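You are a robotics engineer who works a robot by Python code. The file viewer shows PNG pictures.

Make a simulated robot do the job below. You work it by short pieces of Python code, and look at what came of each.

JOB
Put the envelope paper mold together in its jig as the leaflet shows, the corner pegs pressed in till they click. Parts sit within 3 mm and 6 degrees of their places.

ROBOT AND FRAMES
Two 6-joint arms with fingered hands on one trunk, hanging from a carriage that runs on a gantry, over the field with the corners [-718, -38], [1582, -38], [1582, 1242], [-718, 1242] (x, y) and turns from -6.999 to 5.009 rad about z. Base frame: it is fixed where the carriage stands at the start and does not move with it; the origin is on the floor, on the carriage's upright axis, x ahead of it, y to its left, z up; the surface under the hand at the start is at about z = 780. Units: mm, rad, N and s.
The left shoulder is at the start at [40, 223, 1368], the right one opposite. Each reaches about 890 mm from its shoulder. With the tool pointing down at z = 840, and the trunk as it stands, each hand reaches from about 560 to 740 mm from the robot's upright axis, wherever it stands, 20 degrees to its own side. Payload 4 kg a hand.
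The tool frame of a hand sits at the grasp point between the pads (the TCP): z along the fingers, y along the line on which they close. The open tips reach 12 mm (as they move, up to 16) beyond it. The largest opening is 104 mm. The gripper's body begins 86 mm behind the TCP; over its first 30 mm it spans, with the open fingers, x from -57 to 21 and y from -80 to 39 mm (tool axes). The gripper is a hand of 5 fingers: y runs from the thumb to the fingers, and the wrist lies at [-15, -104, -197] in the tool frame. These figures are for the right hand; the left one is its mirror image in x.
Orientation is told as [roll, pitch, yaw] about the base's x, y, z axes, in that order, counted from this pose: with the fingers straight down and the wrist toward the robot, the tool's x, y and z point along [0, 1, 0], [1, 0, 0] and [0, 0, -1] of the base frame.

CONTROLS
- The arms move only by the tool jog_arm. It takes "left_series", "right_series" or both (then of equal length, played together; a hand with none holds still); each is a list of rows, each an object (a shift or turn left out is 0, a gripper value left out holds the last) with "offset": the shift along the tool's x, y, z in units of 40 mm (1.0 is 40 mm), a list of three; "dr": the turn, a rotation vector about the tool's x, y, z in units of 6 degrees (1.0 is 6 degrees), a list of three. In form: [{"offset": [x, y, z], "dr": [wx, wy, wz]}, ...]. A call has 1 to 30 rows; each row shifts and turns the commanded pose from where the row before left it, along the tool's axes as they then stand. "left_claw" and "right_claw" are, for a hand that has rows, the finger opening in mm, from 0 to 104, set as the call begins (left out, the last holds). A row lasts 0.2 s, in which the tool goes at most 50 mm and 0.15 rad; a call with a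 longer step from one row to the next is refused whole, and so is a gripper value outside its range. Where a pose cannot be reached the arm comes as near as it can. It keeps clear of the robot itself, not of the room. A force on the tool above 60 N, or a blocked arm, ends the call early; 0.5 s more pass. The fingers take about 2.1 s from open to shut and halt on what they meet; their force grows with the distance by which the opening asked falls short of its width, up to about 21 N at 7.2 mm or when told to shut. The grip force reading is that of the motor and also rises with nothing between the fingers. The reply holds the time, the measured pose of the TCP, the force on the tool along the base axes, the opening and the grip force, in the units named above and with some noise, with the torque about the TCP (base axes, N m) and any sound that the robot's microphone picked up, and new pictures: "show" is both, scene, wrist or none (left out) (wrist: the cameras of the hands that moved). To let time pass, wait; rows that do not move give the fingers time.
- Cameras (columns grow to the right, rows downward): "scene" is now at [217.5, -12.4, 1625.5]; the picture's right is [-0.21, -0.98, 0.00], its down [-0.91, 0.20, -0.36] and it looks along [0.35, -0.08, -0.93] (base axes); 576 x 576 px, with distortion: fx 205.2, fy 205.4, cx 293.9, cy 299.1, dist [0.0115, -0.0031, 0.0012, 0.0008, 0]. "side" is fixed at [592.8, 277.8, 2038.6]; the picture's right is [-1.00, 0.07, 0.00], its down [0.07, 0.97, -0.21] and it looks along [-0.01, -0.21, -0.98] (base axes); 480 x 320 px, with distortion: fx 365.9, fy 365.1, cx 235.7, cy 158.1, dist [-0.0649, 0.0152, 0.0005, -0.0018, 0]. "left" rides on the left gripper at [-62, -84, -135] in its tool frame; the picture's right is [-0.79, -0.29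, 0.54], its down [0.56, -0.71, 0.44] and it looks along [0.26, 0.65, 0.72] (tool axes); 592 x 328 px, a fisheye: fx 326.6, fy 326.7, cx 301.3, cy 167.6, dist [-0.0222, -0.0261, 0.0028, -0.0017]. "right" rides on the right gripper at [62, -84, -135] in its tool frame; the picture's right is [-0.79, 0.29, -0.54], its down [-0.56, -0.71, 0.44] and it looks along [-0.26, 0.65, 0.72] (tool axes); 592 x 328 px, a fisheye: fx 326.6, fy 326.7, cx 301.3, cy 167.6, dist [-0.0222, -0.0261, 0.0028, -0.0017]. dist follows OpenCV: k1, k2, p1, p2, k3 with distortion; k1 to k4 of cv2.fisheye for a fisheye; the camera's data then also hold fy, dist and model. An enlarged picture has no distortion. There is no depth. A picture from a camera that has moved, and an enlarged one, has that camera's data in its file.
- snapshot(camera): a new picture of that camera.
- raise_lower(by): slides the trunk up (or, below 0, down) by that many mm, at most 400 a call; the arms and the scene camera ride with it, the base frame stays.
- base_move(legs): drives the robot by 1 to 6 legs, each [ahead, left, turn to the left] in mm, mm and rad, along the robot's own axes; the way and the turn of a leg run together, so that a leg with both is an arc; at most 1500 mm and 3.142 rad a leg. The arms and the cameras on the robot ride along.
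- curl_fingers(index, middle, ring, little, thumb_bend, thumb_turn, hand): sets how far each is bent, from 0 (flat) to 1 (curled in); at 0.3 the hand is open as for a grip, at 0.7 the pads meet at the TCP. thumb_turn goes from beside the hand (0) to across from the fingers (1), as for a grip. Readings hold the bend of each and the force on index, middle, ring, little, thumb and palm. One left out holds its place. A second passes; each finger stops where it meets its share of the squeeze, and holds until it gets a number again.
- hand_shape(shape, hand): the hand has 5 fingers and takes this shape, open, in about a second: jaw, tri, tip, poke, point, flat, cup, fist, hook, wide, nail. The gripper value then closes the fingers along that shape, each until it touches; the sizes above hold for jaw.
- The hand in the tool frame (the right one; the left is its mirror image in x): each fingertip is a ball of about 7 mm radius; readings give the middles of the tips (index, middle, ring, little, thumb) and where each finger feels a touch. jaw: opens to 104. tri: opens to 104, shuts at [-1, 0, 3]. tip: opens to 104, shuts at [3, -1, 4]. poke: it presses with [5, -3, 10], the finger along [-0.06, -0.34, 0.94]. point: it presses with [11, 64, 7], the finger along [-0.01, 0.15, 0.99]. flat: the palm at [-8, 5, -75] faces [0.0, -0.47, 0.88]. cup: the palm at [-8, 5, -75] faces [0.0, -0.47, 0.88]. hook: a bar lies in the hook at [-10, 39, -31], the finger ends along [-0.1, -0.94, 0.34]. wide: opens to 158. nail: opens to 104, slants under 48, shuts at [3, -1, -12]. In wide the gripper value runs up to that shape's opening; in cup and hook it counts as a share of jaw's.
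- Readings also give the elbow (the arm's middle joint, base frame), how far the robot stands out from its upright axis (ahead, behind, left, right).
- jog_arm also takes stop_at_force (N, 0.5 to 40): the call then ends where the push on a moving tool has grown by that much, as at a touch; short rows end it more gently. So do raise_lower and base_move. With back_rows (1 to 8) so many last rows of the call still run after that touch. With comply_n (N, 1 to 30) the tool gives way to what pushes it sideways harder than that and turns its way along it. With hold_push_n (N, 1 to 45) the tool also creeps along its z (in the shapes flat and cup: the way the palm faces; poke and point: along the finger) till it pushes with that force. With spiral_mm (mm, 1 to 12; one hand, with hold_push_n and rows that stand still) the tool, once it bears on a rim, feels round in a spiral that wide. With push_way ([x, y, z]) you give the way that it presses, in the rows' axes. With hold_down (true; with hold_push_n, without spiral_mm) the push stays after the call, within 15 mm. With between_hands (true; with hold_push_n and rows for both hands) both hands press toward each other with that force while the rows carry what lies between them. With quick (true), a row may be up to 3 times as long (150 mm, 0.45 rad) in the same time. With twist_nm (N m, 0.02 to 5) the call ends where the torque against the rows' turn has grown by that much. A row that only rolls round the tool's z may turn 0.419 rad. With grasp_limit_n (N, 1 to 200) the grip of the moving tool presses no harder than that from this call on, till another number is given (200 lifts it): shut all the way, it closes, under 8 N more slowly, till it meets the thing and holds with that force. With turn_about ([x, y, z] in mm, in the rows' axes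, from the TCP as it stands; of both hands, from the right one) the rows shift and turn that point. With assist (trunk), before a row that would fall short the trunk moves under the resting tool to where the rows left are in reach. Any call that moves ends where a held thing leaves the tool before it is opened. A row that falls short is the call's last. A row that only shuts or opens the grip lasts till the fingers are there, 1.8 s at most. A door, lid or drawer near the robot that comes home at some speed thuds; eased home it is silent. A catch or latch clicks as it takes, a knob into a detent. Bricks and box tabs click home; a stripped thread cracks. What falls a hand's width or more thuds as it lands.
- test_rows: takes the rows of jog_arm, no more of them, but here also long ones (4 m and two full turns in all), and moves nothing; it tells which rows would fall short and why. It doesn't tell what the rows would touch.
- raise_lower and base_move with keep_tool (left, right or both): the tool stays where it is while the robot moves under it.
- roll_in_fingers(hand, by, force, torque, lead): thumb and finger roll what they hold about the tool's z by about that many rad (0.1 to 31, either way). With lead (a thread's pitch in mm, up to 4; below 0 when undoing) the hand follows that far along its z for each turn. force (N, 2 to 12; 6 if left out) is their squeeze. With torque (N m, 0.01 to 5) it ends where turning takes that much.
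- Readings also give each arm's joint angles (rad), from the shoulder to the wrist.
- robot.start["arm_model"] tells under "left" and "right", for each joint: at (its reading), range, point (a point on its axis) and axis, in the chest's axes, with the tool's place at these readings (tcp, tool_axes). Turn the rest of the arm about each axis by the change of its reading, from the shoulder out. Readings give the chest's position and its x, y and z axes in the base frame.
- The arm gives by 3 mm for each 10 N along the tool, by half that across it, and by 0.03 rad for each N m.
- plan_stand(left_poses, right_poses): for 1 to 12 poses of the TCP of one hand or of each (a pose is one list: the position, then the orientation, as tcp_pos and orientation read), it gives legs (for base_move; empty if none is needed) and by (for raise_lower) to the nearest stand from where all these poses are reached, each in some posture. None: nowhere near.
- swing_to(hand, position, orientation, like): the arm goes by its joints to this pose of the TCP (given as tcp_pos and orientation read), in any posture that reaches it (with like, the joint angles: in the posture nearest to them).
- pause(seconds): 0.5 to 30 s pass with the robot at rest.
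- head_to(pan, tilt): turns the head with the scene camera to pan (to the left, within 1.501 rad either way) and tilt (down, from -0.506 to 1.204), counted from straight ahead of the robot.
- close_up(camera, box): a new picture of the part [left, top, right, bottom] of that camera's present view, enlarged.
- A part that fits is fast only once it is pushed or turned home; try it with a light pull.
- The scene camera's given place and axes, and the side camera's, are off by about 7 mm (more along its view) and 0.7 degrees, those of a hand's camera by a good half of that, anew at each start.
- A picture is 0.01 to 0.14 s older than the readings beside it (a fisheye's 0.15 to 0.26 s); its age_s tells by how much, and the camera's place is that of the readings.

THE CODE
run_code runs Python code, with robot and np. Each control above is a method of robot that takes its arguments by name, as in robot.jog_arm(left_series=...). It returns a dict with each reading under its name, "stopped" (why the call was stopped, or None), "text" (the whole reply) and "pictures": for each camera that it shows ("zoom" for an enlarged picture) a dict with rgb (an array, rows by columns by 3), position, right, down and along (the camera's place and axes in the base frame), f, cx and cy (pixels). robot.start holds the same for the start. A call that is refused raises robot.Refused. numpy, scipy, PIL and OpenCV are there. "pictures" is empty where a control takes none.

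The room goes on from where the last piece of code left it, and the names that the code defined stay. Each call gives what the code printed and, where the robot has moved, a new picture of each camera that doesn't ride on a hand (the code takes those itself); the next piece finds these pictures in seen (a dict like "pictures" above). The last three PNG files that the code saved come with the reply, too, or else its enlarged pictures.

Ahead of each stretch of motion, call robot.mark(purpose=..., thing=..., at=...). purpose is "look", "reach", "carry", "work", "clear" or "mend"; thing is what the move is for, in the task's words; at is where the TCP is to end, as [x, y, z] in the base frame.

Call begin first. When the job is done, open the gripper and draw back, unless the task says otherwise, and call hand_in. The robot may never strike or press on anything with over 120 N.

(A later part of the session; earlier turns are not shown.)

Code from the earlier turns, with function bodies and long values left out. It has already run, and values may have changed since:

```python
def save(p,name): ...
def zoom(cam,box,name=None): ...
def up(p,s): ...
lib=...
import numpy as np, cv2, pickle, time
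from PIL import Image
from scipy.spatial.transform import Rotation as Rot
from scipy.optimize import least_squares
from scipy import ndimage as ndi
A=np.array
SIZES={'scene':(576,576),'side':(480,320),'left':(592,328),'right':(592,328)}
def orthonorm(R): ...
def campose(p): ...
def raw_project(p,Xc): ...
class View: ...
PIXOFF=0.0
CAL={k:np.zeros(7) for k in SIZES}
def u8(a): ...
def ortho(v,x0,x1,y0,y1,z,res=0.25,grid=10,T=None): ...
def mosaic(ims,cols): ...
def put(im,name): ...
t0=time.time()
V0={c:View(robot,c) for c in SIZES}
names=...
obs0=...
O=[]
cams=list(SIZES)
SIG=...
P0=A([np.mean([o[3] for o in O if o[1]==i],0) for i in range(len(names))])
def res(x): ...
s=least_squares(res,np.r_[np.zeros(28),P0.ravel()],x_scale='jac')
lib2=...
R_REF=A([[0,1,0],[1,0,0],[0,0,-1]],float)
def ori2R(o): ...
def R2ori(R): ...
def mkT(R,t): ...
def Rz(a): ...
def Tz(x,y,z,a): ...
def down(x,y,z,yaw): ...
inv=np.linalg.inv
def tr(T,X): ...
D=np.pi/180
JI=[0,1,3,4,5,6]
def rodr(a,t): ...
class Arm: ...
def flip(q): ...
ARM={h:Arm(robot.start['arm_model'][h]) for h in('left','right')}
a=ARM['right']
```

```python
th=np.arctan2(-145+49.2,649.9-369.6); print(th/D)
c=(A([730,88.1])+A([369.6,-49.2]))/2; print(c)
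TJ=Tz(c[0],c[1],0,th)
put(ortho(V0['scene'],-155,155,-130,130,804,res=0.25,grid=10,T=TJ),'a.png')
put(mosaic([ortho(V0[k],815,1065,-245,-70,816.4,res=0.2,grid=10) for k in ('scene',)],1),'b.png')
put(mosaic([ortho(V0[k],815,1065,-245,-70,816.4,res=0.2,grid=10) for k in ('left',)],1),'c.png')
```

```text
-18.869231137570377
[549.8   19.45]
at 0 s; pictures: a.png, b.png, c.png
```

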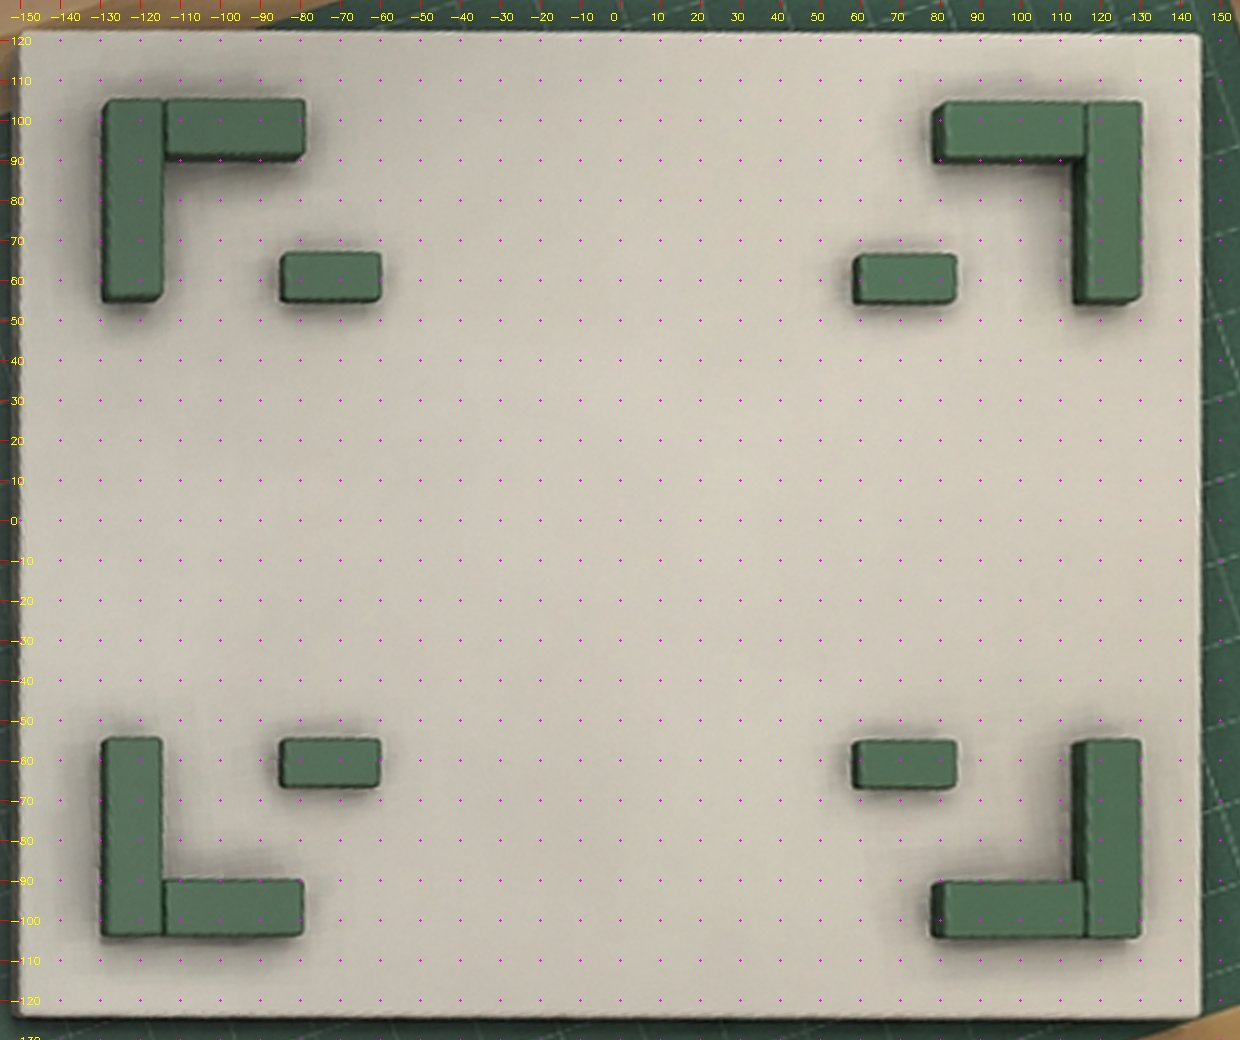

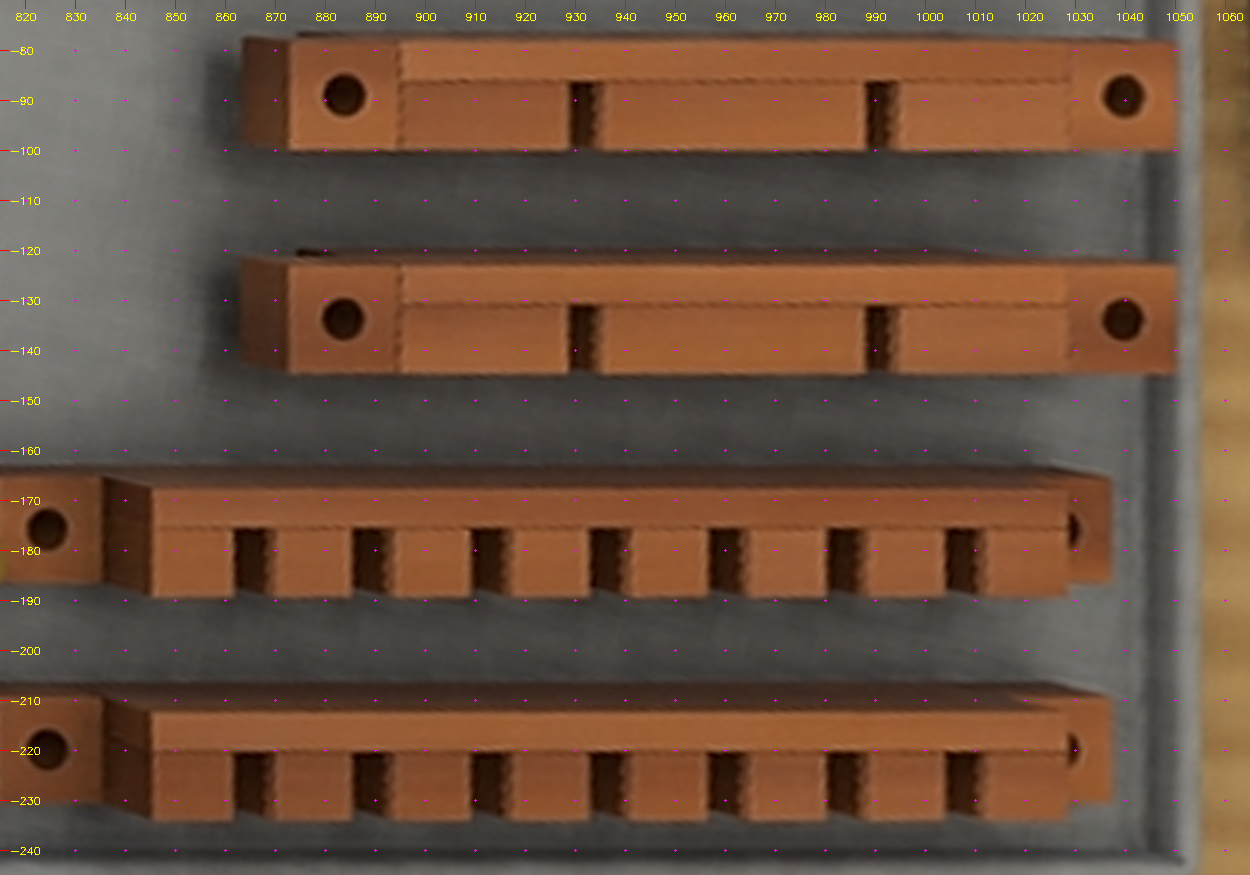

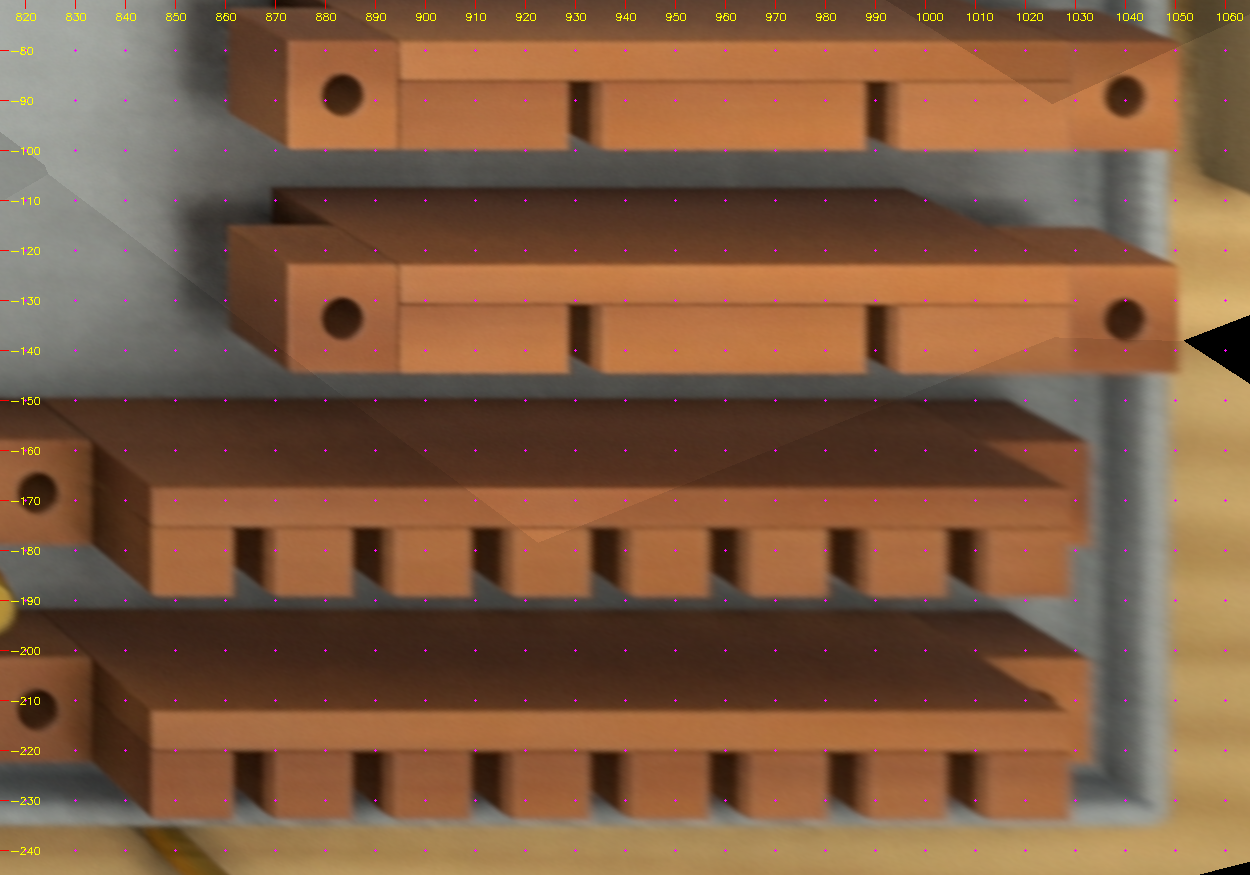

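```python
lib3 = r'''
class Geo:
    def __init__(s): s.P=[];s.T=[];s.r=[];s.box=[];s.cyl=[];s.w=[]
    def line(s,a,b,n,r=0,w=1,m=0.12):
        a=A(a,float);b=A(b,float); L=np.linalg.norm(b-a); mm=min(m,1.5/L)
        f=np.linspace(mm,1-mm,n) if n>1 else A([.5])
        s.P.append(a+f[:,None]*(b-a)); s.T.append(np.tile((b-a)/L,(n,1))); s.r.append(np.full(n,r*1.)); s.w.append(np.full(n,w*1.))
    def sil(s,a,b,n,r,w=1):
        s.line(a,b,n,r,w); s.line(b,a,n,r,w)
    def circ(s,c,r,n,w=1,rr=0):
        f=np.arange(n)*2*np.pi/n; s.P.append(A(c,float)+r*np.c_[np.cos(f),np.sin(f),0*f]); s.T.append(np.c_[-np.sin(f),np.cos(f),0*f]); s.r.append(np.full(n,rr*1.)); s.w.append(np.full(n,w*1.))
    def poly(s,pts,ns,w=1):
        for i,n in enumerate(ns):
            if n: s.line(pts[i],pts[(i+1)%len(pts)],n,w=w)
    def B(s,x0,x1,y0,y1,z0,z1): s.box.append([min(x0,x1),min(y0,y1),z0,max(x0,x1),max(y0,y1),z1])
    def done(s):
        s.P=np.concatenate(s.P);s.T=np.concatenate(s.T);s.r=np.concatenate(s.r);s.w=np.concatenate(s.w);s.box=A(s.box).reshape(-1,6); return s
def g_long(d):
    g=Geo(); L=d['lL'];B=d['lB'];w=d['rw'];h=d['rh'];hl=d['rh']/2;nw=d['nw'];p=d['np'];yb=w-d['wall'];nd=d['nd']
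    g.B(-L,L,-w,w,0,hl); g.B(-B,B,-w,w,hl,h-nd); g.B(-B,B,yb,w,h-nd,h)
    g.line([-B,w,h],[B,w,h],30)
    xs=[-B]+[k*p+e*nw for k in range(-3,4) for e in(-1,1)]+[B]
    for i in range(8):
        a,b=xs[2*i],xs[2*i+1]; g.B(a,b,-w,yb,h-nd,h); g.line([a,-w,h],[b,-w,h],4)
        if i>0: g.line([a,-w,h],[a,yb,h],3,w=.6); g.line([xs[2*i-1],yb,h],[a,yb,h],2,w=.6)
        if i<7: g.line([b,-w,h],[b,yb,h],3,w=.6)
    for e in(-1,1):
        g.line([e*B,-w,h],[e*B,w,h],6); g.line([e*L,-w,hl],[e*L,w,hl],6); g.circ([e*d['lH'],0,hl],d['hr'],16)
        for f in(-1,1):
            g.line([e*B,f*w,hl],[e*L,f*w,hl],5); g.line([e*L,f*w,0],[e*L,f*w,hl],4); g.line([e*B,f*w,hl],[e*B,f*w,h],4)
        g.line([-L,e*w,0],[L,e*w,0],20,w=.3)
    return g.done()
def g_short(d):
    g=Geo(); L=d['sL'];B=d['sB'];w=d['rw'];h=d['rh'];hl=d['rh']/2;nw=d['sw'];p=d['sp'];yb=w-d['wall'];nd=d['sd']
    g.B(-B,B,-w,w,0,h-nd); g.B(-B,B,yb,w,h-nd,h)
    g.line([-L,w,h],[L,w,h],30)
    xs=[-B,-p-nw,-p+nw,p-nw,p+nw,B]
    for i in range(3):
        a,b=xs[2*i],xs[2*i+1]; g.B(a,b,-w,yb,h-nd,h); g.line([a,-w,h],[b,-w,h],8)
        if i>0: g.line([a,-w,h],[a,yb,h],4,w=.6); g.line([xs[2*i-1],yb,h],[a,yb,h],2,w=.6)
        if i<2: g.line([b,-w,h],[b,yb,h],4,w=.6)
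    for e in(-1,1):
        g.B(e*B,e*L,-w,w,hl,h)
        g.line([e*L,-w,h],[e*L,w,h],6); g.line([e*L,-w,hl],[e*L,w,hl],6,w=.5); g.circ([e*d['sH'],0,h],d['hr'],16); g.line([e*B,-w,h],[e*L,-w,h],4)
        for f in(-1,1):
            g.line([e*B,f*w,hl],[e*L,f*w,hl],5,w=.5); g.line([e*L,f*w,hl],[e*L,f*w,h],4); g.line([e*B,f*w,0],[e*B,f*w,hl],3,w=.5)
        g.line([-B,e*w,0],[B,e*w,0],16,w=.3)
    return g.done()
def rbox(g,x0,x1,y0,y1,z0,z1,r,ns,w=1,vert=0):
    x0,x1=sorted((x0,x1)); y0,y1=sorted((y0,y1)); g.B(x0+.4*r,x1-.4*r,y0+.4*r,y1-.4*r,z0,z1-.4*r)
    c=[[x0+r,y0+r,z1-r],[x1-r,y0+r,z1-r],[x1-r,y1-r,z1-r],[x0+r,y1-r,z1-r]]
    for i in range(4):
        if ns[i]: g.sil(c[i],c[(i+1)%4],ns[i],r,w)
        if vert: g.sil([c[i][0],c[i][1],z0+r],c[i],vert,r,w)
def g_jig(d):
    g=Geo(); U=d['jU'];Vv=d['jV'];t=d['jt'];h=d['jh'];r=d['jr']
    for e in(-1,1):
        for f in(-1,1):
            ns=[5,8,5,8]; ns[3 if e>0 else 1]=0
            rbox(g,e*U,e*(U+t),f*d['jv0'],f*(Vv+t),0,h,r,ns,vert=2)
            x=e*(U+r); a=[x,f*(d['jv0']+r),h-r]; b=[x,f*(Vv-2),h-r]; g.sil(a,b,7,r)
            ns=[7,5,7,5]; ns[1 if e>0 else 3]=0
            rbox(g,e*d['ju0'],e*U,f*Vv,f*(Vv+t),0,h,r,ns)
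            rbox(g,e*d['iu0'],e*d['iu1'],f*d['iv0'],f*d['iv1'],0,d['ih'],r,[6,4,6,4],vert=2)
    return g.done()
def g_plate(d):
    g=Geo(); rbox(g,-d['pU'],d['pU'],-d['pV'],d['pV'],-d['pT'],0,d['pr'],[25]*4); return g.done()
def g_peg(d):
    g=Geo(); R=d['gR'];r=d['gr'];H=d['gH'];S=d['gS']
    g.sil([0,0,S+2],[0,0,H-3],8,R); g.sil([0,0,2],[0,0,S-1],6,r); g.circ([0,0,H],d['gt'],16)
    g.B(-R*.7,R*.7,-R*.7,R*.7,S,H-.5); g.B(-r*.7,r*.7,-r*.7,r*.7,0,S); return g.done()
def g_wire(d):
    g=Geo(); r=d['wr'];L=d['wL']; g.sil([-L,0,0],[L,0,0],45,r)
    for e in(-1,1): g.line([e*L,-.2,0],[e*L,.2,0],1,w=2)
    g.B(-L+2,L-2,-r*.6,r*.6,-r*.6,r*.6); return g.done()
def g_rib(d):
    g=Geo(); w=d['bw'];L=d['bL'];h=d['bh']; g.B(-w,w,-L,L,0,h)
    g.poly([[-w,-L,h],[w,-L,h],[w,L,h],[-w,L,h]],[3,25,3,25])
    g.poly([[-w,-L,0],[w,-L,0],[w,L,0],[-w,L,0]],[3,20,3,20],w=.6)
    for e in(-1,1):
        for f in(-1,1): g.line([e*w,f*L,0],[e*w,f*L,h],3)
    return g.done()
def g_holder(d):
    g=Geo(); g.circ([0,0,d['oH']],d['or'],16); g.circ([0,0,d['oH']],d['oR'],16,w=.5); g.sil([0,0,4],[0,0,d['oH']-1],5,d['oR'],w=.5); R=d['oR']*.7; g.B(-R,R,-R,R,0,d['oH']); return g.done()
def g_mat(d):
    g=Geo(); a=d['mU'];b=d['mV']; g.poly([[-a,-b,0],[a,-b,0],[a,b,0],[-a,b,0]],[30]*4); return g.done()
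def hsv(c):
    return cv2.cvtColor((np.clip(c,0,255)/255).astype(np.float32).reshape(-1,1,3),cv2.COLOR_RGB2HSV).reshape(-1,3).T
def is_cls(k,c):
    h,s,v=hsv(c)
    if k=='orange': return (h<32)&(h>5)&(s>.42)
    if k=='green': return (h>90)&(h<185)&(s>.15)
    if k=='brass': return (h>28)&(h<62)&(s>.6)
    if k=='beige': return (h>28)&(h<58)&(s>.25)&(s<.68)
    if k=='white': return (s<.25)&(v>.5)
    return np.ones(len(h),bool)
KIND={'long':(g_long,'orange'),'short':(g_short,'orange'),'jig':(g_jig,'green'),'plate':(g_plate,'white'),'peg':(g_peg,'brass'),'wire':(g_wire,'brass'),'rib':(g_rib,'beige'),'holder':(g_holder,None),'mat':(g_mat,'green')}
def p2T(p): return mkT(Rz(p[5])@Rot.from_rotvec([p[3],p[4],0]).as_matrix(),p[:3])
def T2p(T):
    R=T[:3,:3]; z=R[:,2]; ax=np.cross([0,0,1],z); n=np.linalg.norm(ax); w=ax/n*np.arctan2(n,z[2]) if n>1e-9 else np.zeros(3)
    Y=Rot.from_rotvec(-w).as_matrix()@R; a=np.arctan2(Y[1,0],Y[0,0]); w=Rz(-a)@w
    return np.r_[T[:3,3],w[0],w[1],a]
_gc={}
def geo(kind,d):
    key=(kind,tuple(d.values()))
    if key not in _gc:
        if len(_gc)>3000: _gc.clear()
        _gc[key]=KIND[kind][0](d)
    return _gc[key]
def wpts(kind,p,d,cam,idx=None):
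    g=geo(kind,d); T=p2T(p); sl=slice(None) if idx is None else idx
    P=tr(T,g.P[sl]); Tn=g.T[sl]@T[:3,:3].T; n=np.cross(P-cam,Tn); n/=np.linalg.norm(n,axis=1,keepdims=True)+1e-12
    return P+n*g.r[sl][:,None],Tn,n
def visible(P,cam,objs,d,eps=0.12):
    vis=np.ones(len(P),bool)
    for kind,p in objs:
        g=geo(kind,d)
        if not len(g.box): continue
        Ti=inv(p2T(p)); Q=tr(Ti,P); c=tr(Ti,cam); v=c-Q; v[np.abs(v)<1e-9]=1e-9
        lo=(g.box[None,:,:3]+eps-Q[:,None])/v[:,None]; hi=(g.box[None,:,3:]-eps-Q[:,None])/v[:,None]
        t0=np.minimum(lo,hi).max(2); t1=np.maximum(lo,hi).min(2)
        vis&=~((t1>t0)&(t1>0)&(t0<1)).any(1)
    return vis
def sceneof(v): return getattr(v,'objs',None) or list(OBJ)
def match(v,name,rng=1.5,thr=2.0,occ=None):
    kind,p=OBJ[name]; R,cam=v.pose(); P,Tn,nn=wpts(kind,p,DIM,cam); g=geo(kind,DIM)
    Y=v.tocam(P); ok=Y[:,2]>30
    others=[OBJ[k] for k in (occ or sceneof(v)) if k in OBJ]
    if name not in (occ or sceneof(v)): others.append(OBJ[name])
    ok&=visible(P,cam,others,DIM)
    rr=g.r>0
    if rr.any() and kind in('jig','plate'): ok&=~rr|visible(P+nn*0.7,cam,[OBJ[name]],DIM,eps=0)
    idx=np.where(ok)[0]
    if not len(idx): return None
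    P=P[idx];Tn=Tn[idx];nn=nn[idx]; n0=v.norm(P); t=v.norm(P+Tn*.1)-n0; t/=np.linalg.norm(t,axis=1,keepdims=True)+1e-15
    nr=np.c_[-t[:,1],t[:,0]]; sc=((v.norm(P+nn*.1)-n0)*nr).sum(1)/.1; nr*=np.sign(sc)[:,None]; sc=np.abs(sc)+1e-9   # image units per mm
    _,ff=v.sample(n0,rawfill=False); k=ff>0
    if getattr(v,'mask',None) is not None: k&=v.mask(n0)
    if not k.any(): return None
    idx=idx[k];n0=n0[k];nr=nr[k];t=t[k];sc=sc[k];ff=ff[k]
    px=1/ff; half=np.maximum(rng*sc/px,1.6); K=int(np.ceil(half.max()*2))+10; o=np.arange(-K,K+1)*.5
    S=n0[:,None,None]+(o[None,:,None,None]*nr[:,None,None]+A([-2,-1,0,1,2.])[None,None,:,None]*t[:,None,None])*px[:,None,None,None]
    C,F=v.sample(S,rawfill=False); good=(F>0).all((1,2)); C=C.mean(2)
    G=np.linalg.norm(ndi.gaussian_filter1d(C,1.6,axis=1,order=1),axis=2)*2
    pk=np.zeros_like(G,bool); pk[:,1:-1]=(G[:,1:-1]>=G[:,:-2])&(G[:,1:-1]>G[:,2:])
    wgt=np.exp(-.5*(o[None]/half[:,None]/.7)**2)*(np.abs(o)[None]<=half[:,None])
    Sc=np.sqrt(G)*pk*wgt*(G>thr); j=Sc.argmax(1); ar=np.arange(len(j)); good&=Sc[ar,j]>0; j=np.clip(j,7,len(o)-8)
    a,b,c=G[ar,j-1],G[ar,j],G[ar,j+1]; off=o[j]+.5*np.clip(.5*(a-c)/(a-2*b+c-1e-9),-1,1)
    cls=KIND[kind][1]; good&=is_cls(cls,C[ar,j-5])|is_cls(cls,C[ar,j+5])
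    if kind in('jig','plate'): good&=is_cls(cls,C[ar,j-6])&~is_cls(cls,C[ar,j+6]) if kind=='plate' else is_cls(cls,C[ar,j-6])&(C[ar,j+6].sum(1)>C[ar,j-6].sum(1))
    if not good.any(): return None
    n1=n0+nr*(off*px)[:,None]
    sig=np.hypot(0.35*px,0.04*sc)/g.w[idx]/np.clip(b/8,.4,1)
    return dict(v=v,name=name,idx=idx[good],n=n1[good],nr=nr[good],sig=sig[good],sc=sc[good])
def mres(m):
    v=m['v']; kind,p=OBJ[m['name']]; R,cam=v.pose(); P,_,_=wpts(kind,p,DIM,cam,m['idx'])
    return ((v.norm(P)-m['n'])*m['nr']).sum(1)/m['sig']
class Par:
    """a scalar unknown: container[key], prior mean and sigma, and what it affects"""
    def __init__(s,c,k,sig,aff,mean=None,h=1e-3,name=''): s.c=c;s.k=k;s.sig=sig;s.aff=aff;s.mean=c[k] if mean is None else mean;s.h=h;s.name=name
def P_obj(name,sig=(20,20,20,0,0,.2),mean=None):
    p=OBJ[name][1]
    return [Par(p,i,sig[i],(lambda m,n=name:m['name']==n),None if mean is None else mean[i],1e-2 if i<3 else 1e-4,name+'.'+'x y z rx ry a'.split()[i]) for i in range(6) if sig[i]>0]
def P_cam(c,sig=None,mean=None):
    sig=SIG[c] if sig is None else sig
    return [Par(CAL[c],i,sig[i],(lambda m,c=c:m['v'].cam==c),0 if mean is None else mean[i],1e-2 if 3<=i<6 else 1e-5,c+str(i)) for i in range(7) if sig[i]>0]
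def P_view(v,sr=.002,st=.5):
    return [Par(v.d,i,sr if i<3 else st,(lambda m,v=v:m['v'] is v),0,1e-2 if i>2 else 1e-5,'v.'+str(i)) for i in range(6)]
def P_dim(keys,sig=1.): return [Par(DIM,k,sig,(lambda m:True),None,1e-2,k) for k in keys]
def solve(M,pars,it=3,extra=None,c=1.5):
    for _ in range(it):
        r0=[mres(m) for m in M]; off=np.r_[0,np.cumsum([len(r) for r in r0])]; r=np.concatenate(r0); J=np.zeros((len(r),len(pars)))
        e0=extra() if extra else np.zeros(0); Je=np.zeros((len(e0),len(pars)))
        for j,p in enumerate(pars):
            x=p.c[p.k]; p.c[p.k]=x+p.h
            for i,m in enumerate(M):
                if p.aff(m): J[off[i]:off[i+1],j]=(mres(m)-r0[i])/p.h
            if extra: Je[:,j]=(extra()-e0)/p.h
            p.c[p.k]=x
        sg=A([p.sig for p in pars]); pr=A([(p.c[p.k]-p.mean)/p.sig for p in pars]); Js=J*sg; Jes=Je*sg; dx=np.zeros(len(pars))
        for k in range(8):
            rr=r+Js@dx; cc=max(c,1.5*np.median(np.abs(rr))); w=1/(1+(rr/cc)**2)*.25/(cc/c)**2
            H=(Js*w[:,None]).T@Js+Jes.T@Jes+np.eye(len(pars)); dx=-np.linalg.solve(H,Js.T@(w*r)+Jes.T@e0+pr)
        for p,d in zip(pars,dx*sg): p.c[p.k]+=d
    sd=np.sqrt(np.diag(inv(H)))*sg
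    for p,s_ in zip(pars,sd): p.sd=s_
    return np.median(np.abs(rr))
def fit(pairs,pars,rngs=(2,1,.6),extra=None,verbose=True,it=2):
    for rg in rngs:
        M=[m for m in (match(v,n,rg) for v,n in pairs) if m is not None]
        med=solve(M,pars,it,extra)
    if verbose:
        r=np.concatenate([mres(m)*m['sig']/m['sc'] for m in M]); print('fit n=%d med=%.2f sigma, %.3f mm, inl %.2f'%(len(r),med,np.median(np.abs(r)),(np.abs(r)<.4).mean()))
    return M
def look(v,X,half,size=600,names=None,M=None,up=None,extra=None,h=None):
    """virtual pinhole picture centred on X, half width in mm at X, with model edges"""
    R,cam=v.pose(); z=A(X,float)-cam; dist=np.linalg.norm(z); z/=dist
    upv=A([0,0,1.]) if up is None else A(up,float); x=np.cross(z,upv); x/=np.linalg.norm(x); y=np.cross(z,x); f=size/2/half*dist
    h=h or size; U,W=np.meshgrid((np.arange(size)-size/2)/f,(np.arange(h)-h/2)/f)
    P=cam+100*(z+U[...,None]*x+W[...,None]*y); im=u8(v.sample(v.norm(P.reshape(-1,3)).reshape(h,size,2))[0]).copy()
    def pj(P):
        Q=P-cam; return np.c_[Q@x/(Q@z)*f+size/2,Q@y/(Q@z)*f+h/2]
    for n in names or []:
        kind,p=OBJ[n]; P,_,nn=wpts(kind,p,DIM,cam); ok=visible(P,cam,[OBJ[k] for k in set(sceneof(v))|{n} if k in OBJ],DIM)
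        if kind in('jig','plate'): ok&=visible(P+nn*0.7,cam,[OBJ[n]],DIM,eps=0)
        for q in pj(P[ok]):
            if abs(q).max()<5000: cv2.circle(im,(int(round(q[0]*8)),int(round(q[1]*8))),10,(0,255,255),-1,cv2.LINE_AA,3)
    if extra is not None:
        for q in pj(np.atleast_2d(extra)):
            if abs(q).max()<5000: cv2.circle(im,(int(round(q[0]*8)),int(round(q[1]*8))),10,(255,0,255),-1,cv2.LINE_AA,3)
    look.ray=lambda u,w:(cam,(lambda d:d/np.linalg.norm(d))(z+(u-size/2)/f*x+(w-h/2)/f*y))
    return im
def show(n): 
    p=OBJ[n][1]; print('%-5s'%n,p[:3].round(2),(p[3:]/D).round(2))
'''
open('lib3.py','w').write(lib3); exec(lib3)
DIM=dict(lL=114,lB=91.7,lH=103,rw=10.9,rh=25.8,nw=4.1,np=23.8,wall=8,nd=9,hr=4.1,sL=89.1,sB=67,sH=78.2,sw=3.3,sp=29.7,sd=12,
 jU=115.3,jV=90,jt=14.5,jh=7,jr=1.,jv0=54.5,ju0=79.5,iu0=59.5,iu1=84,iv0=54.5,iv1=66.8,ih=6,pU=148,pV=123,pT=14,pr=1.,
 gR=6,gr=3.4,gH=41,gS=20,gt=4.8,wr=1.5,wL=103,bw=3.3,bL=80,bh=10,oH=24,oR=9,mU=218,mV=158.2); DIM['or']=4.2
OBJ={}
def O_(n,k,x,y,z,a=0): OBJ[n]=(k,A([x,y,z,0,0,a],float))
O_('L1','long',937.2,-178.5,790.5);O_('L2','long',937,-223.1,790.5);O_('S1','short',961.8,-89.3,790.5);O_('S2','short',961.7,-133.9,790.5)
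O_('jig','jig',549.8,19.45,798,th);O_('plate','plate',549.8,19.45,798,th);O_('mat','mat',531,10,783.5)
for i,(x,y) in enumerate([(797,94.5),(796.8,24.9),(796.5,-44.5),(796.4,-113.7)]): O_('h%d'%(i+1),'holder',x,y,790.5)
for i,(x,y,z) in enumerate([(780.4,-6.7,790.5),(798.9,-179.2,790.5),(877.1,-265.1,783),(805.6,-291,783)]): O_('P%d'%(i+1),'peg',x,y,z)
put(mosaic([ortho(V0[k],830,1110,-60,165,806,res=0.35,grid=20) for k in ('scene','side','left','right')],2),'a.png')
put(mosaic([look(V0[k],[850,-220,800],80,700,list(OBJ)) for k in ('scene','right')],2),'b.png')
```

```text
at 0 s; pictures: a.png, b.png
```

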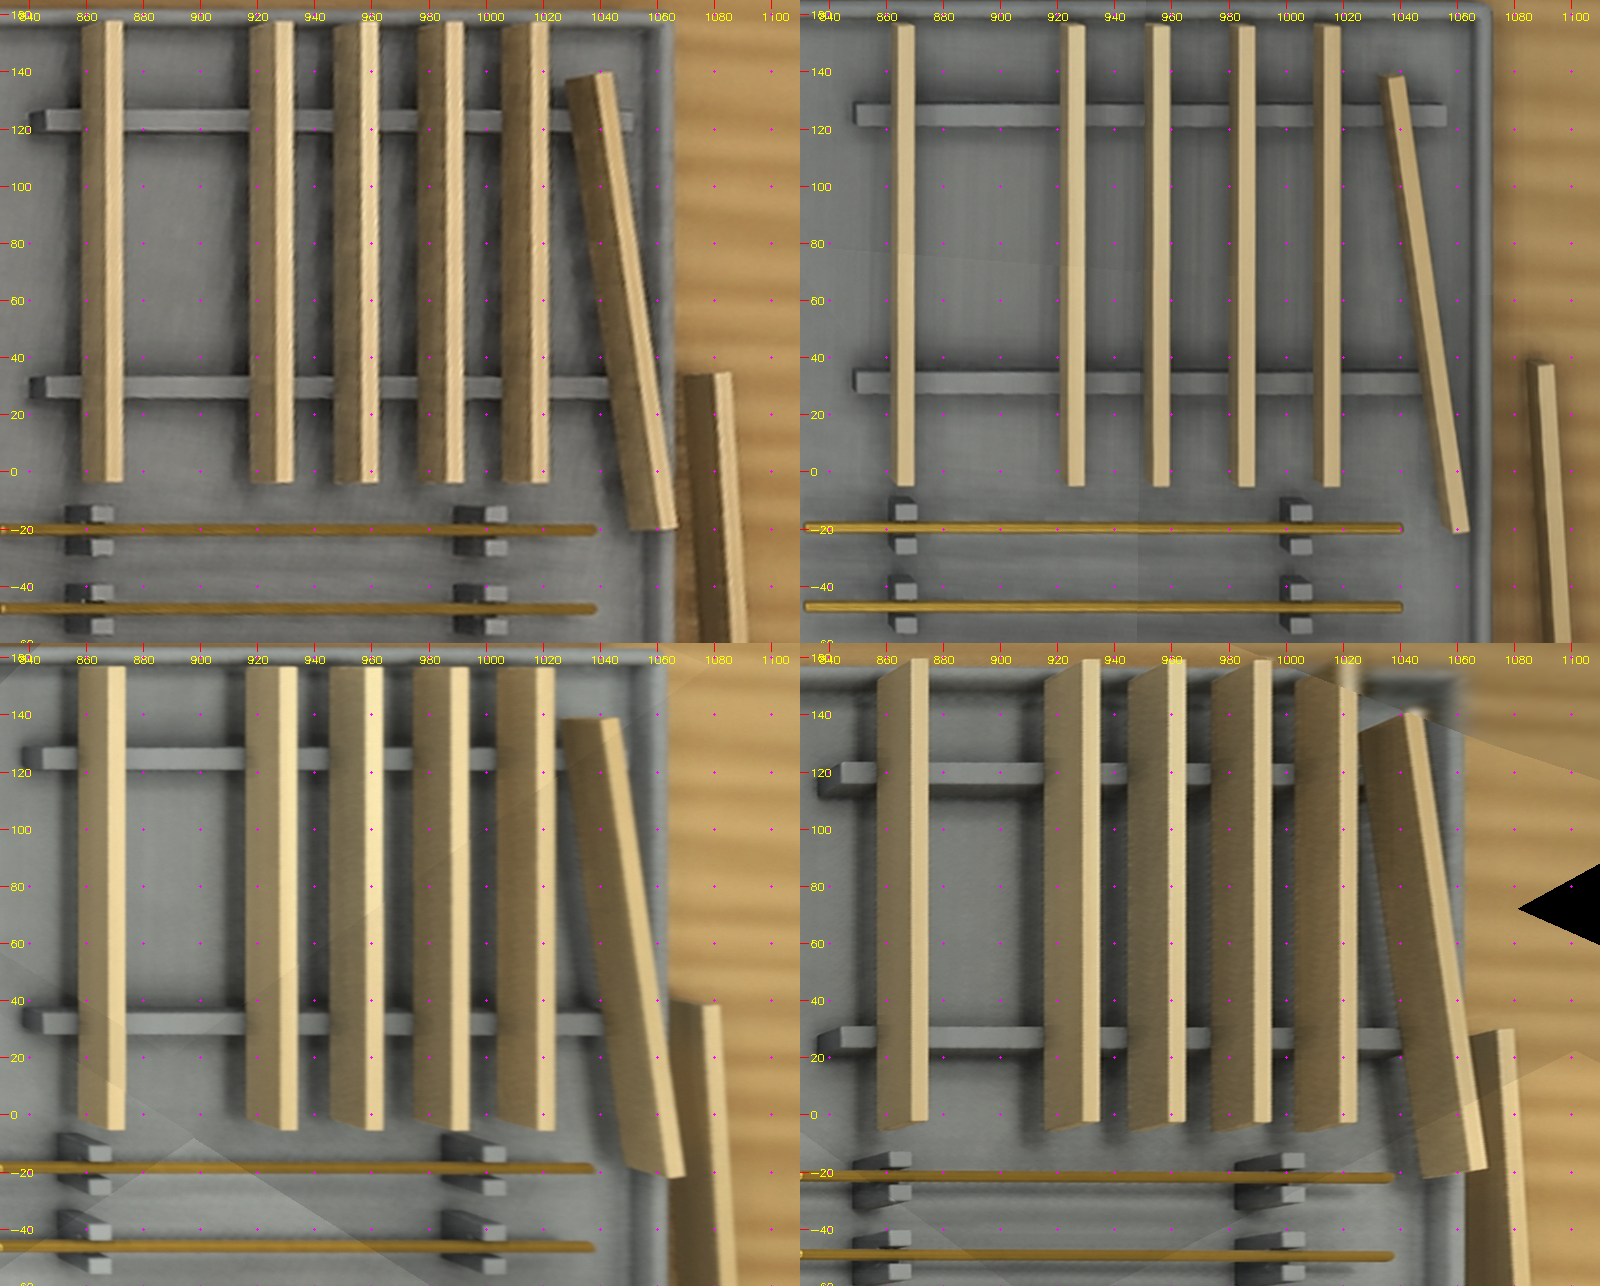

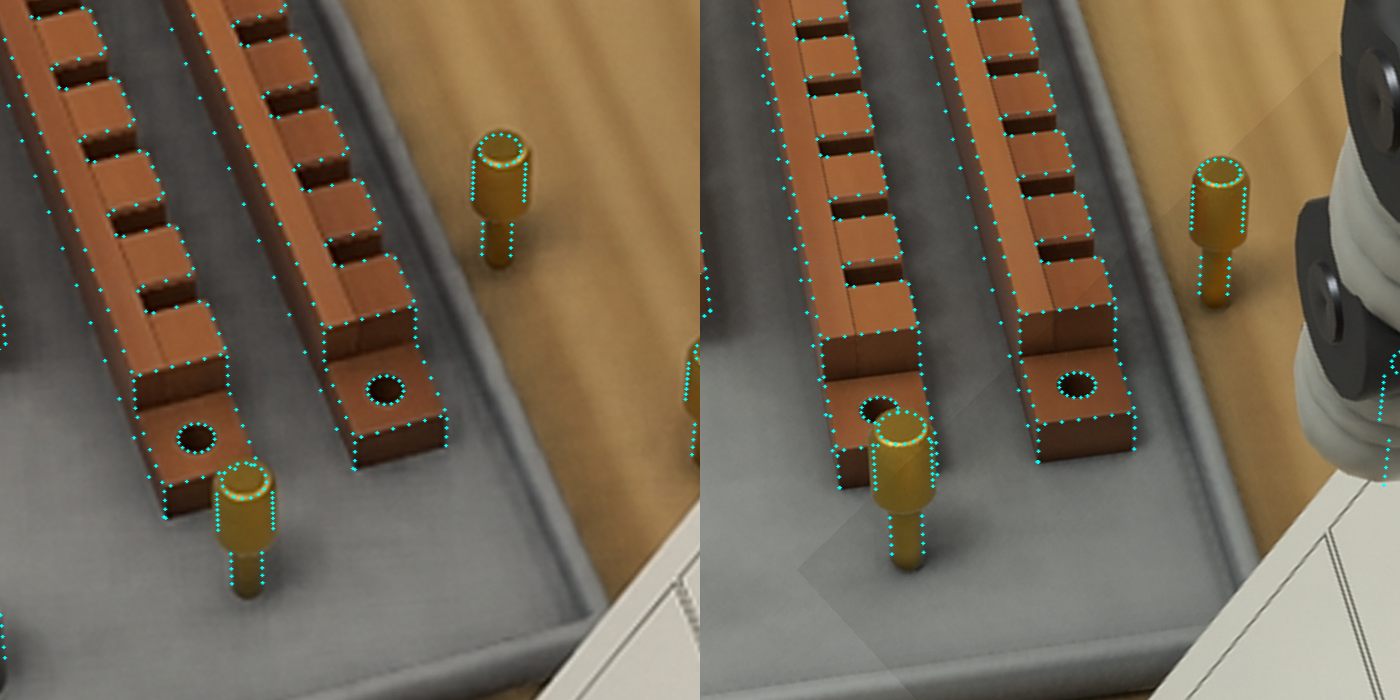

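```python
DIM.update(bw=3,bh=11.5,bL=80.3,wr=1.8,wL=104,gR=6.6)
for n,x in zip(['R1','R2','R3','R4','R5'],[866.1,925.6,955.2,984.9,1014.6]): O_(n,'rib',x,76,799.3)
O_('R6','rib',1048.7,59.3,799.3,8.3*D); 
O_('W1','wire',936,-19.6,805); O_('W2','wire',936,-47.3,805)
# rib on the table
put(mosaic([ortho(V0[k],1060,1130,-140,50,794.5,res=0.3,grid=20) for k in ('scene','side','left','right')],4),'a.png')
pairs=[(V0[c],n) for c in V0 for n in OBJ]
pars=sum([P_cam(c) for c in V0],[])+sum([P_obj(n,(3,3,3,0,0,.05 if OBJ[n][0] not in('peg','holder') else 0)) for n in OBJ],[])
t0=time.time()
M=fit(pairs,pars,rngs=(1.5,1.0))
pars+=P_dim([k for k in DIM if k not in('nd','sd','pT','gS','jr','pr','oH')],1.)
M=fit(pairs,pars,rngs=(1.0,.7,.5),it=1)
print(time.time()-t0)
for c in CAL: print(c,CAL[c])
for n in OBJ: show(n)
print({k:round(v,2) for k,v in DIM.items()})
put(mosaic([look(V0[k],[OBJ['jig'][1][0]+100,OBJ['jig'][1][1]+30,800],60,700,list(OBJ)) for k in ('left','right')],2),'b.png')
```

```text
fit n=8727 med=0.57 sigma, 0.117 mm, inl 0.84
fit n=8753 med=0.39 sigma, 0.075 mm, inl 0.93
14.71814250946045
scene [ 0.017 -0.012  0.007  0.269  3.718 -3.448 -0.   ]
side [-0.001  0.011  0.008 -0.146 -1.912  2.272 -0.   ]
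left [ 0.001 -0.002  0.005  2.39  -0.055  2.433  0.002]
right [-0.    -0.006 -0.005  0.195 -0.055 -2.148  0.001]
L1    [ 936.7  -178.38  790.66] [ 0.    0.   -0.15]
L2    [ 936.6  -222.95  790.62] [ 0.    0.   -0.15]
S1    [961.52 -89.16 790.82] [ 0.    0.   -0.13]
S2    [ 961.43 -133.79  790.76] [ 0.   0.  -0.1]
jig   [549.87  19.81 799.17] [  0.     0.   -19.04]
plate [549.83  19.85 798.49] [  0.     0.   -19.05]
mat   [530.99  10.9  783.6 ] [ 0.    0.   -0.14]
h1    [796.79  94.44 790.51] [0. 0. 0.]
h2    [796.56  25.07 790.5 ] [0. 0. 0.]
h3    [796.33 -44.23 790.54] [0. 0. 0.]
h4    [ 796.22 -113.56  790.51] [0. 0. 0.]
P1    [780.56  -6.52 790.8 ] [0. 0. 0.]
P2    [ 798.98 -178.92  790.65] [0. 0. 0.]
P3    [ 876.78 -265.05  783.33] [0. 0. 0.]
P4    [ 805.6  -290.81  783.46] [0. 0. 0.]
R1    [866.11  76.5  800.07] [ 0.   0.  -0.1]
R2    [925.53  76.34 800.04] [ 0.    0.   -0.08]
R3    [955.1   76.26 800.14] [ 0.    0.   -0.08]
R4    [984.82  76.18 800.12] [ 0.   0.  -0.1]
R5    [1014.56   76.1   800.03] [ 0.   0.  -0.1]
R6    [1048.19   59.03  800.03] [0.   0.   8.11]
W1    [939.34 -20.44 801.72] [ 0.    0.   -0.13]
W2    [937.79 -48.17 801.71] [ 0.    0.   -0.12]
{'lL': np.float64(113.72), 'lB': np.float64(91.69), 'lH': np.float64(102.99), 'rw': np.float64(10.81), 'rh': np.float64(25.58), 'nw': np.float64(4.11), 'np': np.float64(23.77), 'wall': np.float64(7.77), 'nd': 9, 'hr': np.float64(4.08), 'sL': np.float64(88.96), 'sB': np.float64(66.82), 'sH': np.float64(78.18), 'sw': np.float64(3.25), 'sp': np.float64(29.71), 'sd': 12, 'jU': np.float64(114.36), 'jV': np.float64(89.63), 'jt': np.float64(14.49), 'jh': np.float64(8.06), 'jr': 1.0, 'jv0': np.float64(54.46), 'ju0': np.float64(79.16), 'iu0': np.float64(59.45), 'iu1': np.float64(84.26), 'iv0': np.float64(54.44), 'iv1':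 np.float64(66.89), 'ih': np.float64(5.07), 'pU': np.float64(148.47), 'pV': np.float64(123.73), 'pT': 14, 'pr': 1.0, 'gR': np.float64(6.8), 'gr': np.float64(3.43), 'gH': np.float64(41.14), 'gS': 20, 'gt': np.float64(5.06), 'wr': np.float64(1.87), 'wL': np.float64(104.54), 'bw': np.float64(2.95), 'bL': np.float64(80.1), 'bh': np.float64(10.78), 'oH': 24, 'oR': np.float64(8.72), 'mU': np.float64(217.91), 'mV': np.float64(158.47), 'or': np.float64(4.2)}
at 0 s; pictures: a.png, b.png
```

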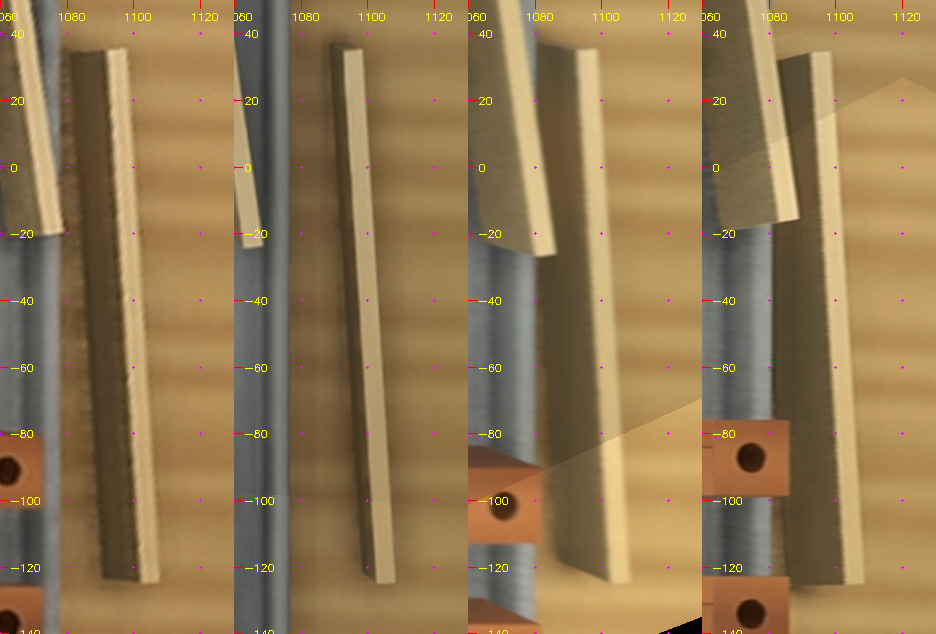

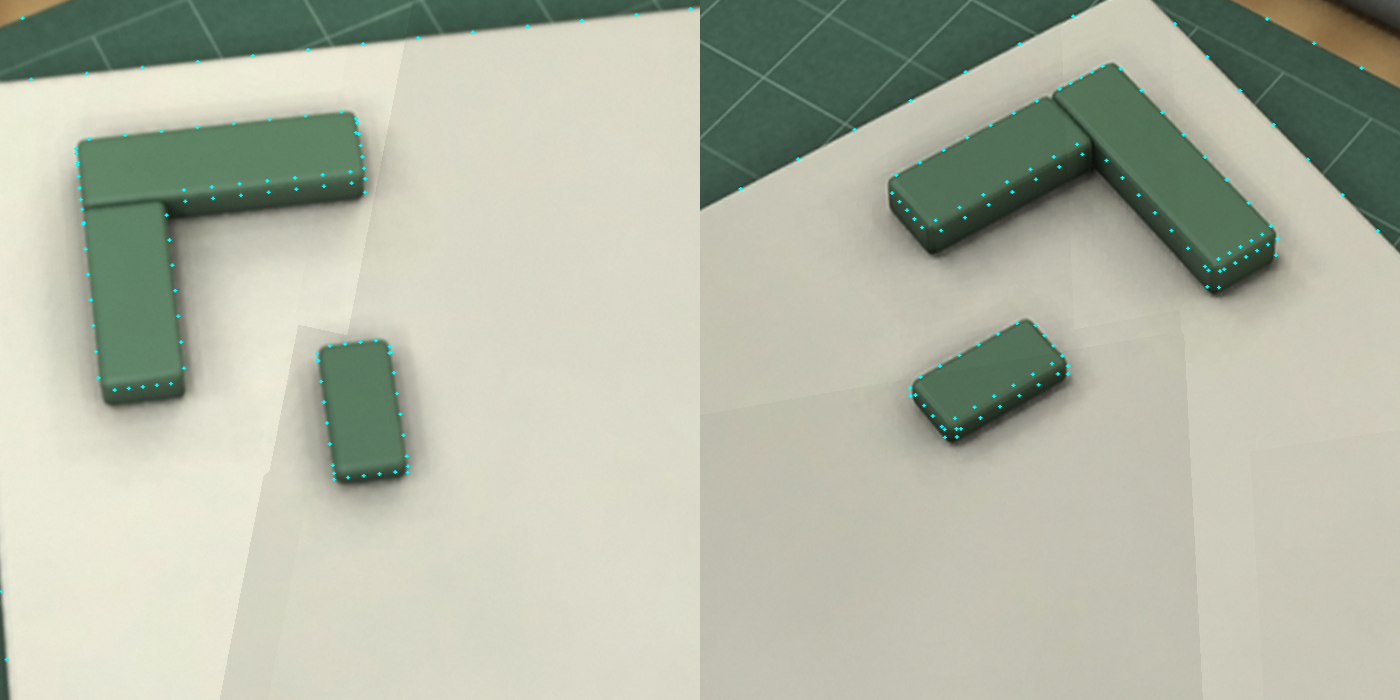

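```python
lib3=lib3.replace("if rr.any() and kind in('jig','plate'): ok&=~rr|visible(P+nn*0.7,cam,[OBJ[name]],DIM,eps=0)","if rr.any() and kind in('jig','plate'): ok&=truesil(P,nn,cam,name)")
lib3=lib3.replace("if kind in('jig','plate'): ok&=visible(P+nn*0.7,cam,[OBJ[n]],DIM,eps=0)","if kind in('jig','plate'): ok&=truesil(P,nn,cam,n)")
lib3+=r'''
def truesil(P,nn,cam,name):
    kind,p=OBJ[name]; g=geo(kind,DIM); Ti=inv(p2T(p)); Q=tr(Ti,P+nn*0.15); v=tr(Ti,cam)-Q; v[np.abs(v)<1e-9]=1e-9
    lo=(g.box[None,:,:3]-Q[:,None])/v[:,None]; hi=(g.box[None,:,3:]-Q[:,None])/v[:,None]
    return ~(np.maximum(lo,hi).min(2)>np.minimum(lo,hi).max(2)).any(1)
'''
open('lib3.py','w').write(lib3); exec(lib3)
O_('R7','rib',1100.3,-44.5,783.5,3.6*D)
pairs=[(V0[c],n) for c in V0 for n in OBJ]
NOM=dict(np=24,sp=30,lH=104,sH=79,pU=150,pV=125)
pars=sum([P_cam(c) for c in V0],[])+sum([P_obj(n,(15,15,15,0,0,.05 if OBJ[n][0] not in('peg','holder') else 0)) for n in OBJ],[])
pd=P_dim([k for k in DIM if k not in('nd','sd','pT','gS','jr','pr','oH')],3.)
for p in pd:
    if p.k in NOM: p.mean=NOM[p.k]; p.sig=.03
for p in pd:
    if p.k in('jh','ih'): p.sig=.3
M=fit(pairs,pars+pd,rngs=(1.0,.7,.5),it=2)
for c in CAL: print(c,CAL[c])
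for n in OBJ: show(n)
print({k:round(float(v),2) for k,v in DIM.items()})
lib4=r'''
def bfk(a,Q):
    N=len(Q); R=np.tile(np.eye(3),(N,1,1)); t=np.zeros((N,3)); P=[];Ax=[]
    for i in range(6):
        P.append(R@a.p[i]+t); Ax.append(R@a.a[i])
        Ri=Rot.from_rotvec((Q[:,i]-a.q0[i])[:,None]*a.a[i]).as_matrix(); t=t+np.einsum('nij,nj->ni',R,a.p[i]-Ri@a.p[i]); R=R@Ri
    return R@a.T0[:3,:3],R@a.T0[:3,3]+t,np.stack(P,1),np.stack(Ax,1)
def bik(a,Rt,tt,Q,it=12):
    Q=Q.copy()
    for k in range(it+1):
        R,t,P,Ax=bfk(a,Q); e=np.c_[(tt-t)/300,Rot.from_matrix(Rt@R.transpose(0,2,1)).as_rotvec()]; n=np.linalg.norm(e,axis=1)
        J=np.concatenate([np.cross(Ax,t[:,None]-P)/300,Ax],2).transpose(0,2,1)
        if k==it: break
        dq=np.einsum('nji,nj->ni',J,np.linalg.solve(J@J.transpose(0,2,1)+(1e-5+.02*n*n)[:,None,None]*np.eye(6),e[...,None])[...,0])
        dq*=np.minimum(1,.4/(np.abs(dq).max(1)+1e-9))[:,None]; Q=np.clip(Q+dq,a.lim[:,0],a.lim[:,1])
    return Q,n<5e-4,np.linalg.svd(J,compute_uv=False)[:,-1]
'''
open('lib4.py','w').write(lib4); exec(lib4)
t0=time.time()
gx=np.arange(50,751,25);gy=np.arange(-750,51,25);gz=A([-740,-680,-620,-560,-500,-440]);ga=np.arange(-180,181,10)
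G=np.stack(np.meshgrid(gx,gy,gz,indexing='ij'),-1).reshape(-1,3).astype(float)
a=ARM['right']; qc,_=a.ik(down(400,-350,-600,0),flip(a.q0)); Q=np.tile(qc,(len(G),1))
for f in np.linspace(.2,1,5): Q,ok,sv=bik(a,np.tile(R_REF,(len(G),1,1)),A([400,-350,-600])*(1-f)+G*f,Q,5)
TAB=np.full((len(G),len(ga)),-1.); TSV=TAB.copy(); Q0=Q.copy()
for sg in(1,-1):
    Q=Q0.copy()
    for k in range(19):
        j=18+sg*k; Q,ok,sv=bik(a,np.tile(ori2R([0,0,ga[j]*D]),(len(G),1,1)),G,Q,7)
        mg=np.minimum(Q-a.lim[:,0],a.lim[:,1]-Q).min(1); TAB[:,j]=np.where(ok,mg,-1); TSV[:,j]=np.where(ok,sv,-1)
TAB=TAB.reshape(len(gx),len(gy),len(gz),-1); TSV=TSV.reshape(TAB.shape); print(time.time()-t0,(TAB>0).mean())
```

```text
fit n=8856 med=0.36 sigma, 0.072 mm, inl 0.95
scene [ 0.017 -0.012  0.006  0.506  4.312 -8.87  -0.001]
side [-0.001  0.011  0.008 -0.557 -0.198 -7.07  -0.001]
left [ 0.001 -0.002  0.005  0.112  0.943  1.325  0.002]
right [-0.    -0.006 -0.005  1.219  0.47  -3.662  0.001]
L1    [ 941.13 -179.62  787.88] [ 0.    0.   -0.15]
L2    [ 941.03 -224.64  787.84] [ 0.    0.   -0.15]
S1    [966.21 -89.52 788.02] [ 0.    0.   -0.13]
S2    [ 966.11 -134.59  787.97] [ 0.   0.  -0.1]
jig   [550.45  20.5  796.7 ] [  0.     0.   -19.05]
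plate [550.44  20.52 795.57] [  0.     0.   -19.05]
mat   [531.42  11.5  780.7 ] [ 0.    0.   -0.14]
h1    [799.82  95.89 787.89] [0. 0. 0.]
h2    [799.59  25.84 787.9 ] [0. 0. 0.]
h3    [799.36 -44.15 787.96] [0. 0. 0.]
h4    [ 799.23 -114.16  787.95] [0. 0. 0.]
P1    [783.42  -6.06 788.7 ] [0. 0. 0.]
P2    [ 802.03 -180.18  788.57] [0. 0. 0.]
P3    [ 880.63 -267.15  781.19] [0. 0. 0.]
P4    [ 808.72 -293.16  781.36] [0. 0. 0.]
R1    [869.82  77.76 797.33] [ 0.    0.   -0.09]
R2    [929.82  77.61 797.32] [ 0.    0.   -0.07]
R3    [959.68  77.52 797.42] [ 0.    0.   -0.07]
R4    [989.7   77.45 797.4 ] [ 0.    0.   -0.09]
R5    [1019.74   77.38  797.33] [ 0.    0.   -0.09]
R6    [1053.71   60.13  797.32] [0.   0.   8.13]
W1    [943.71 -20.12 799.  ] [ 0.    0.   -0.13]
W2    [942.05 -48.12 799.01] [ 0.    0.   -0.12]
R7    [1106.45  -44.87  780.8 ] [0.   0.   3.49]
{'lL': 114.86, 'lB': 92.61, 'lH': 104.01, 'rw': 10.91, 'rh': 25.83, 'nw': 4.16, 'np': 24.0, 'wall': 7.84, 'nd': 9.0, 'hr': 4.12, 'sL': 89.85, 'sB': 67.46, 'sH': 78.99, 'sw': 3.28, 'sp': 30.0, 'sd': 12.0, 'jU': 115.53, 'jV': 90.54, 'jt': 14.53, 'jh': 8.02, 'jr': 1.0, 'jv0': 55.06, 'ju0': 79.98, 'iu0': 60.08, 'iu1': 85.01, 'iv0': 55.07, 'iv1': 67.44, 'ih': 5.11, 'pU': 149.99, 'pV': 125.0, 'pT': 14.0, 'pr': 1.0, 'gR': 6.87, 'gr': 3.47, 'gH': 40.8, 'gS': 20.0, 'gt': 5.13, 'wr': 1.89, 'wL': 105.42, 'bw': 2.98, 'bL': 80.88, 'bh': 10.9, 'oH': 24.0, 'oR': 8.81, 'mU': 220.04, 'mV': 160.02, 'or': 4.24}
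14.56536316871643 0.3104201380063449
at 0 s; pictures: none, as the robot has not moved
```

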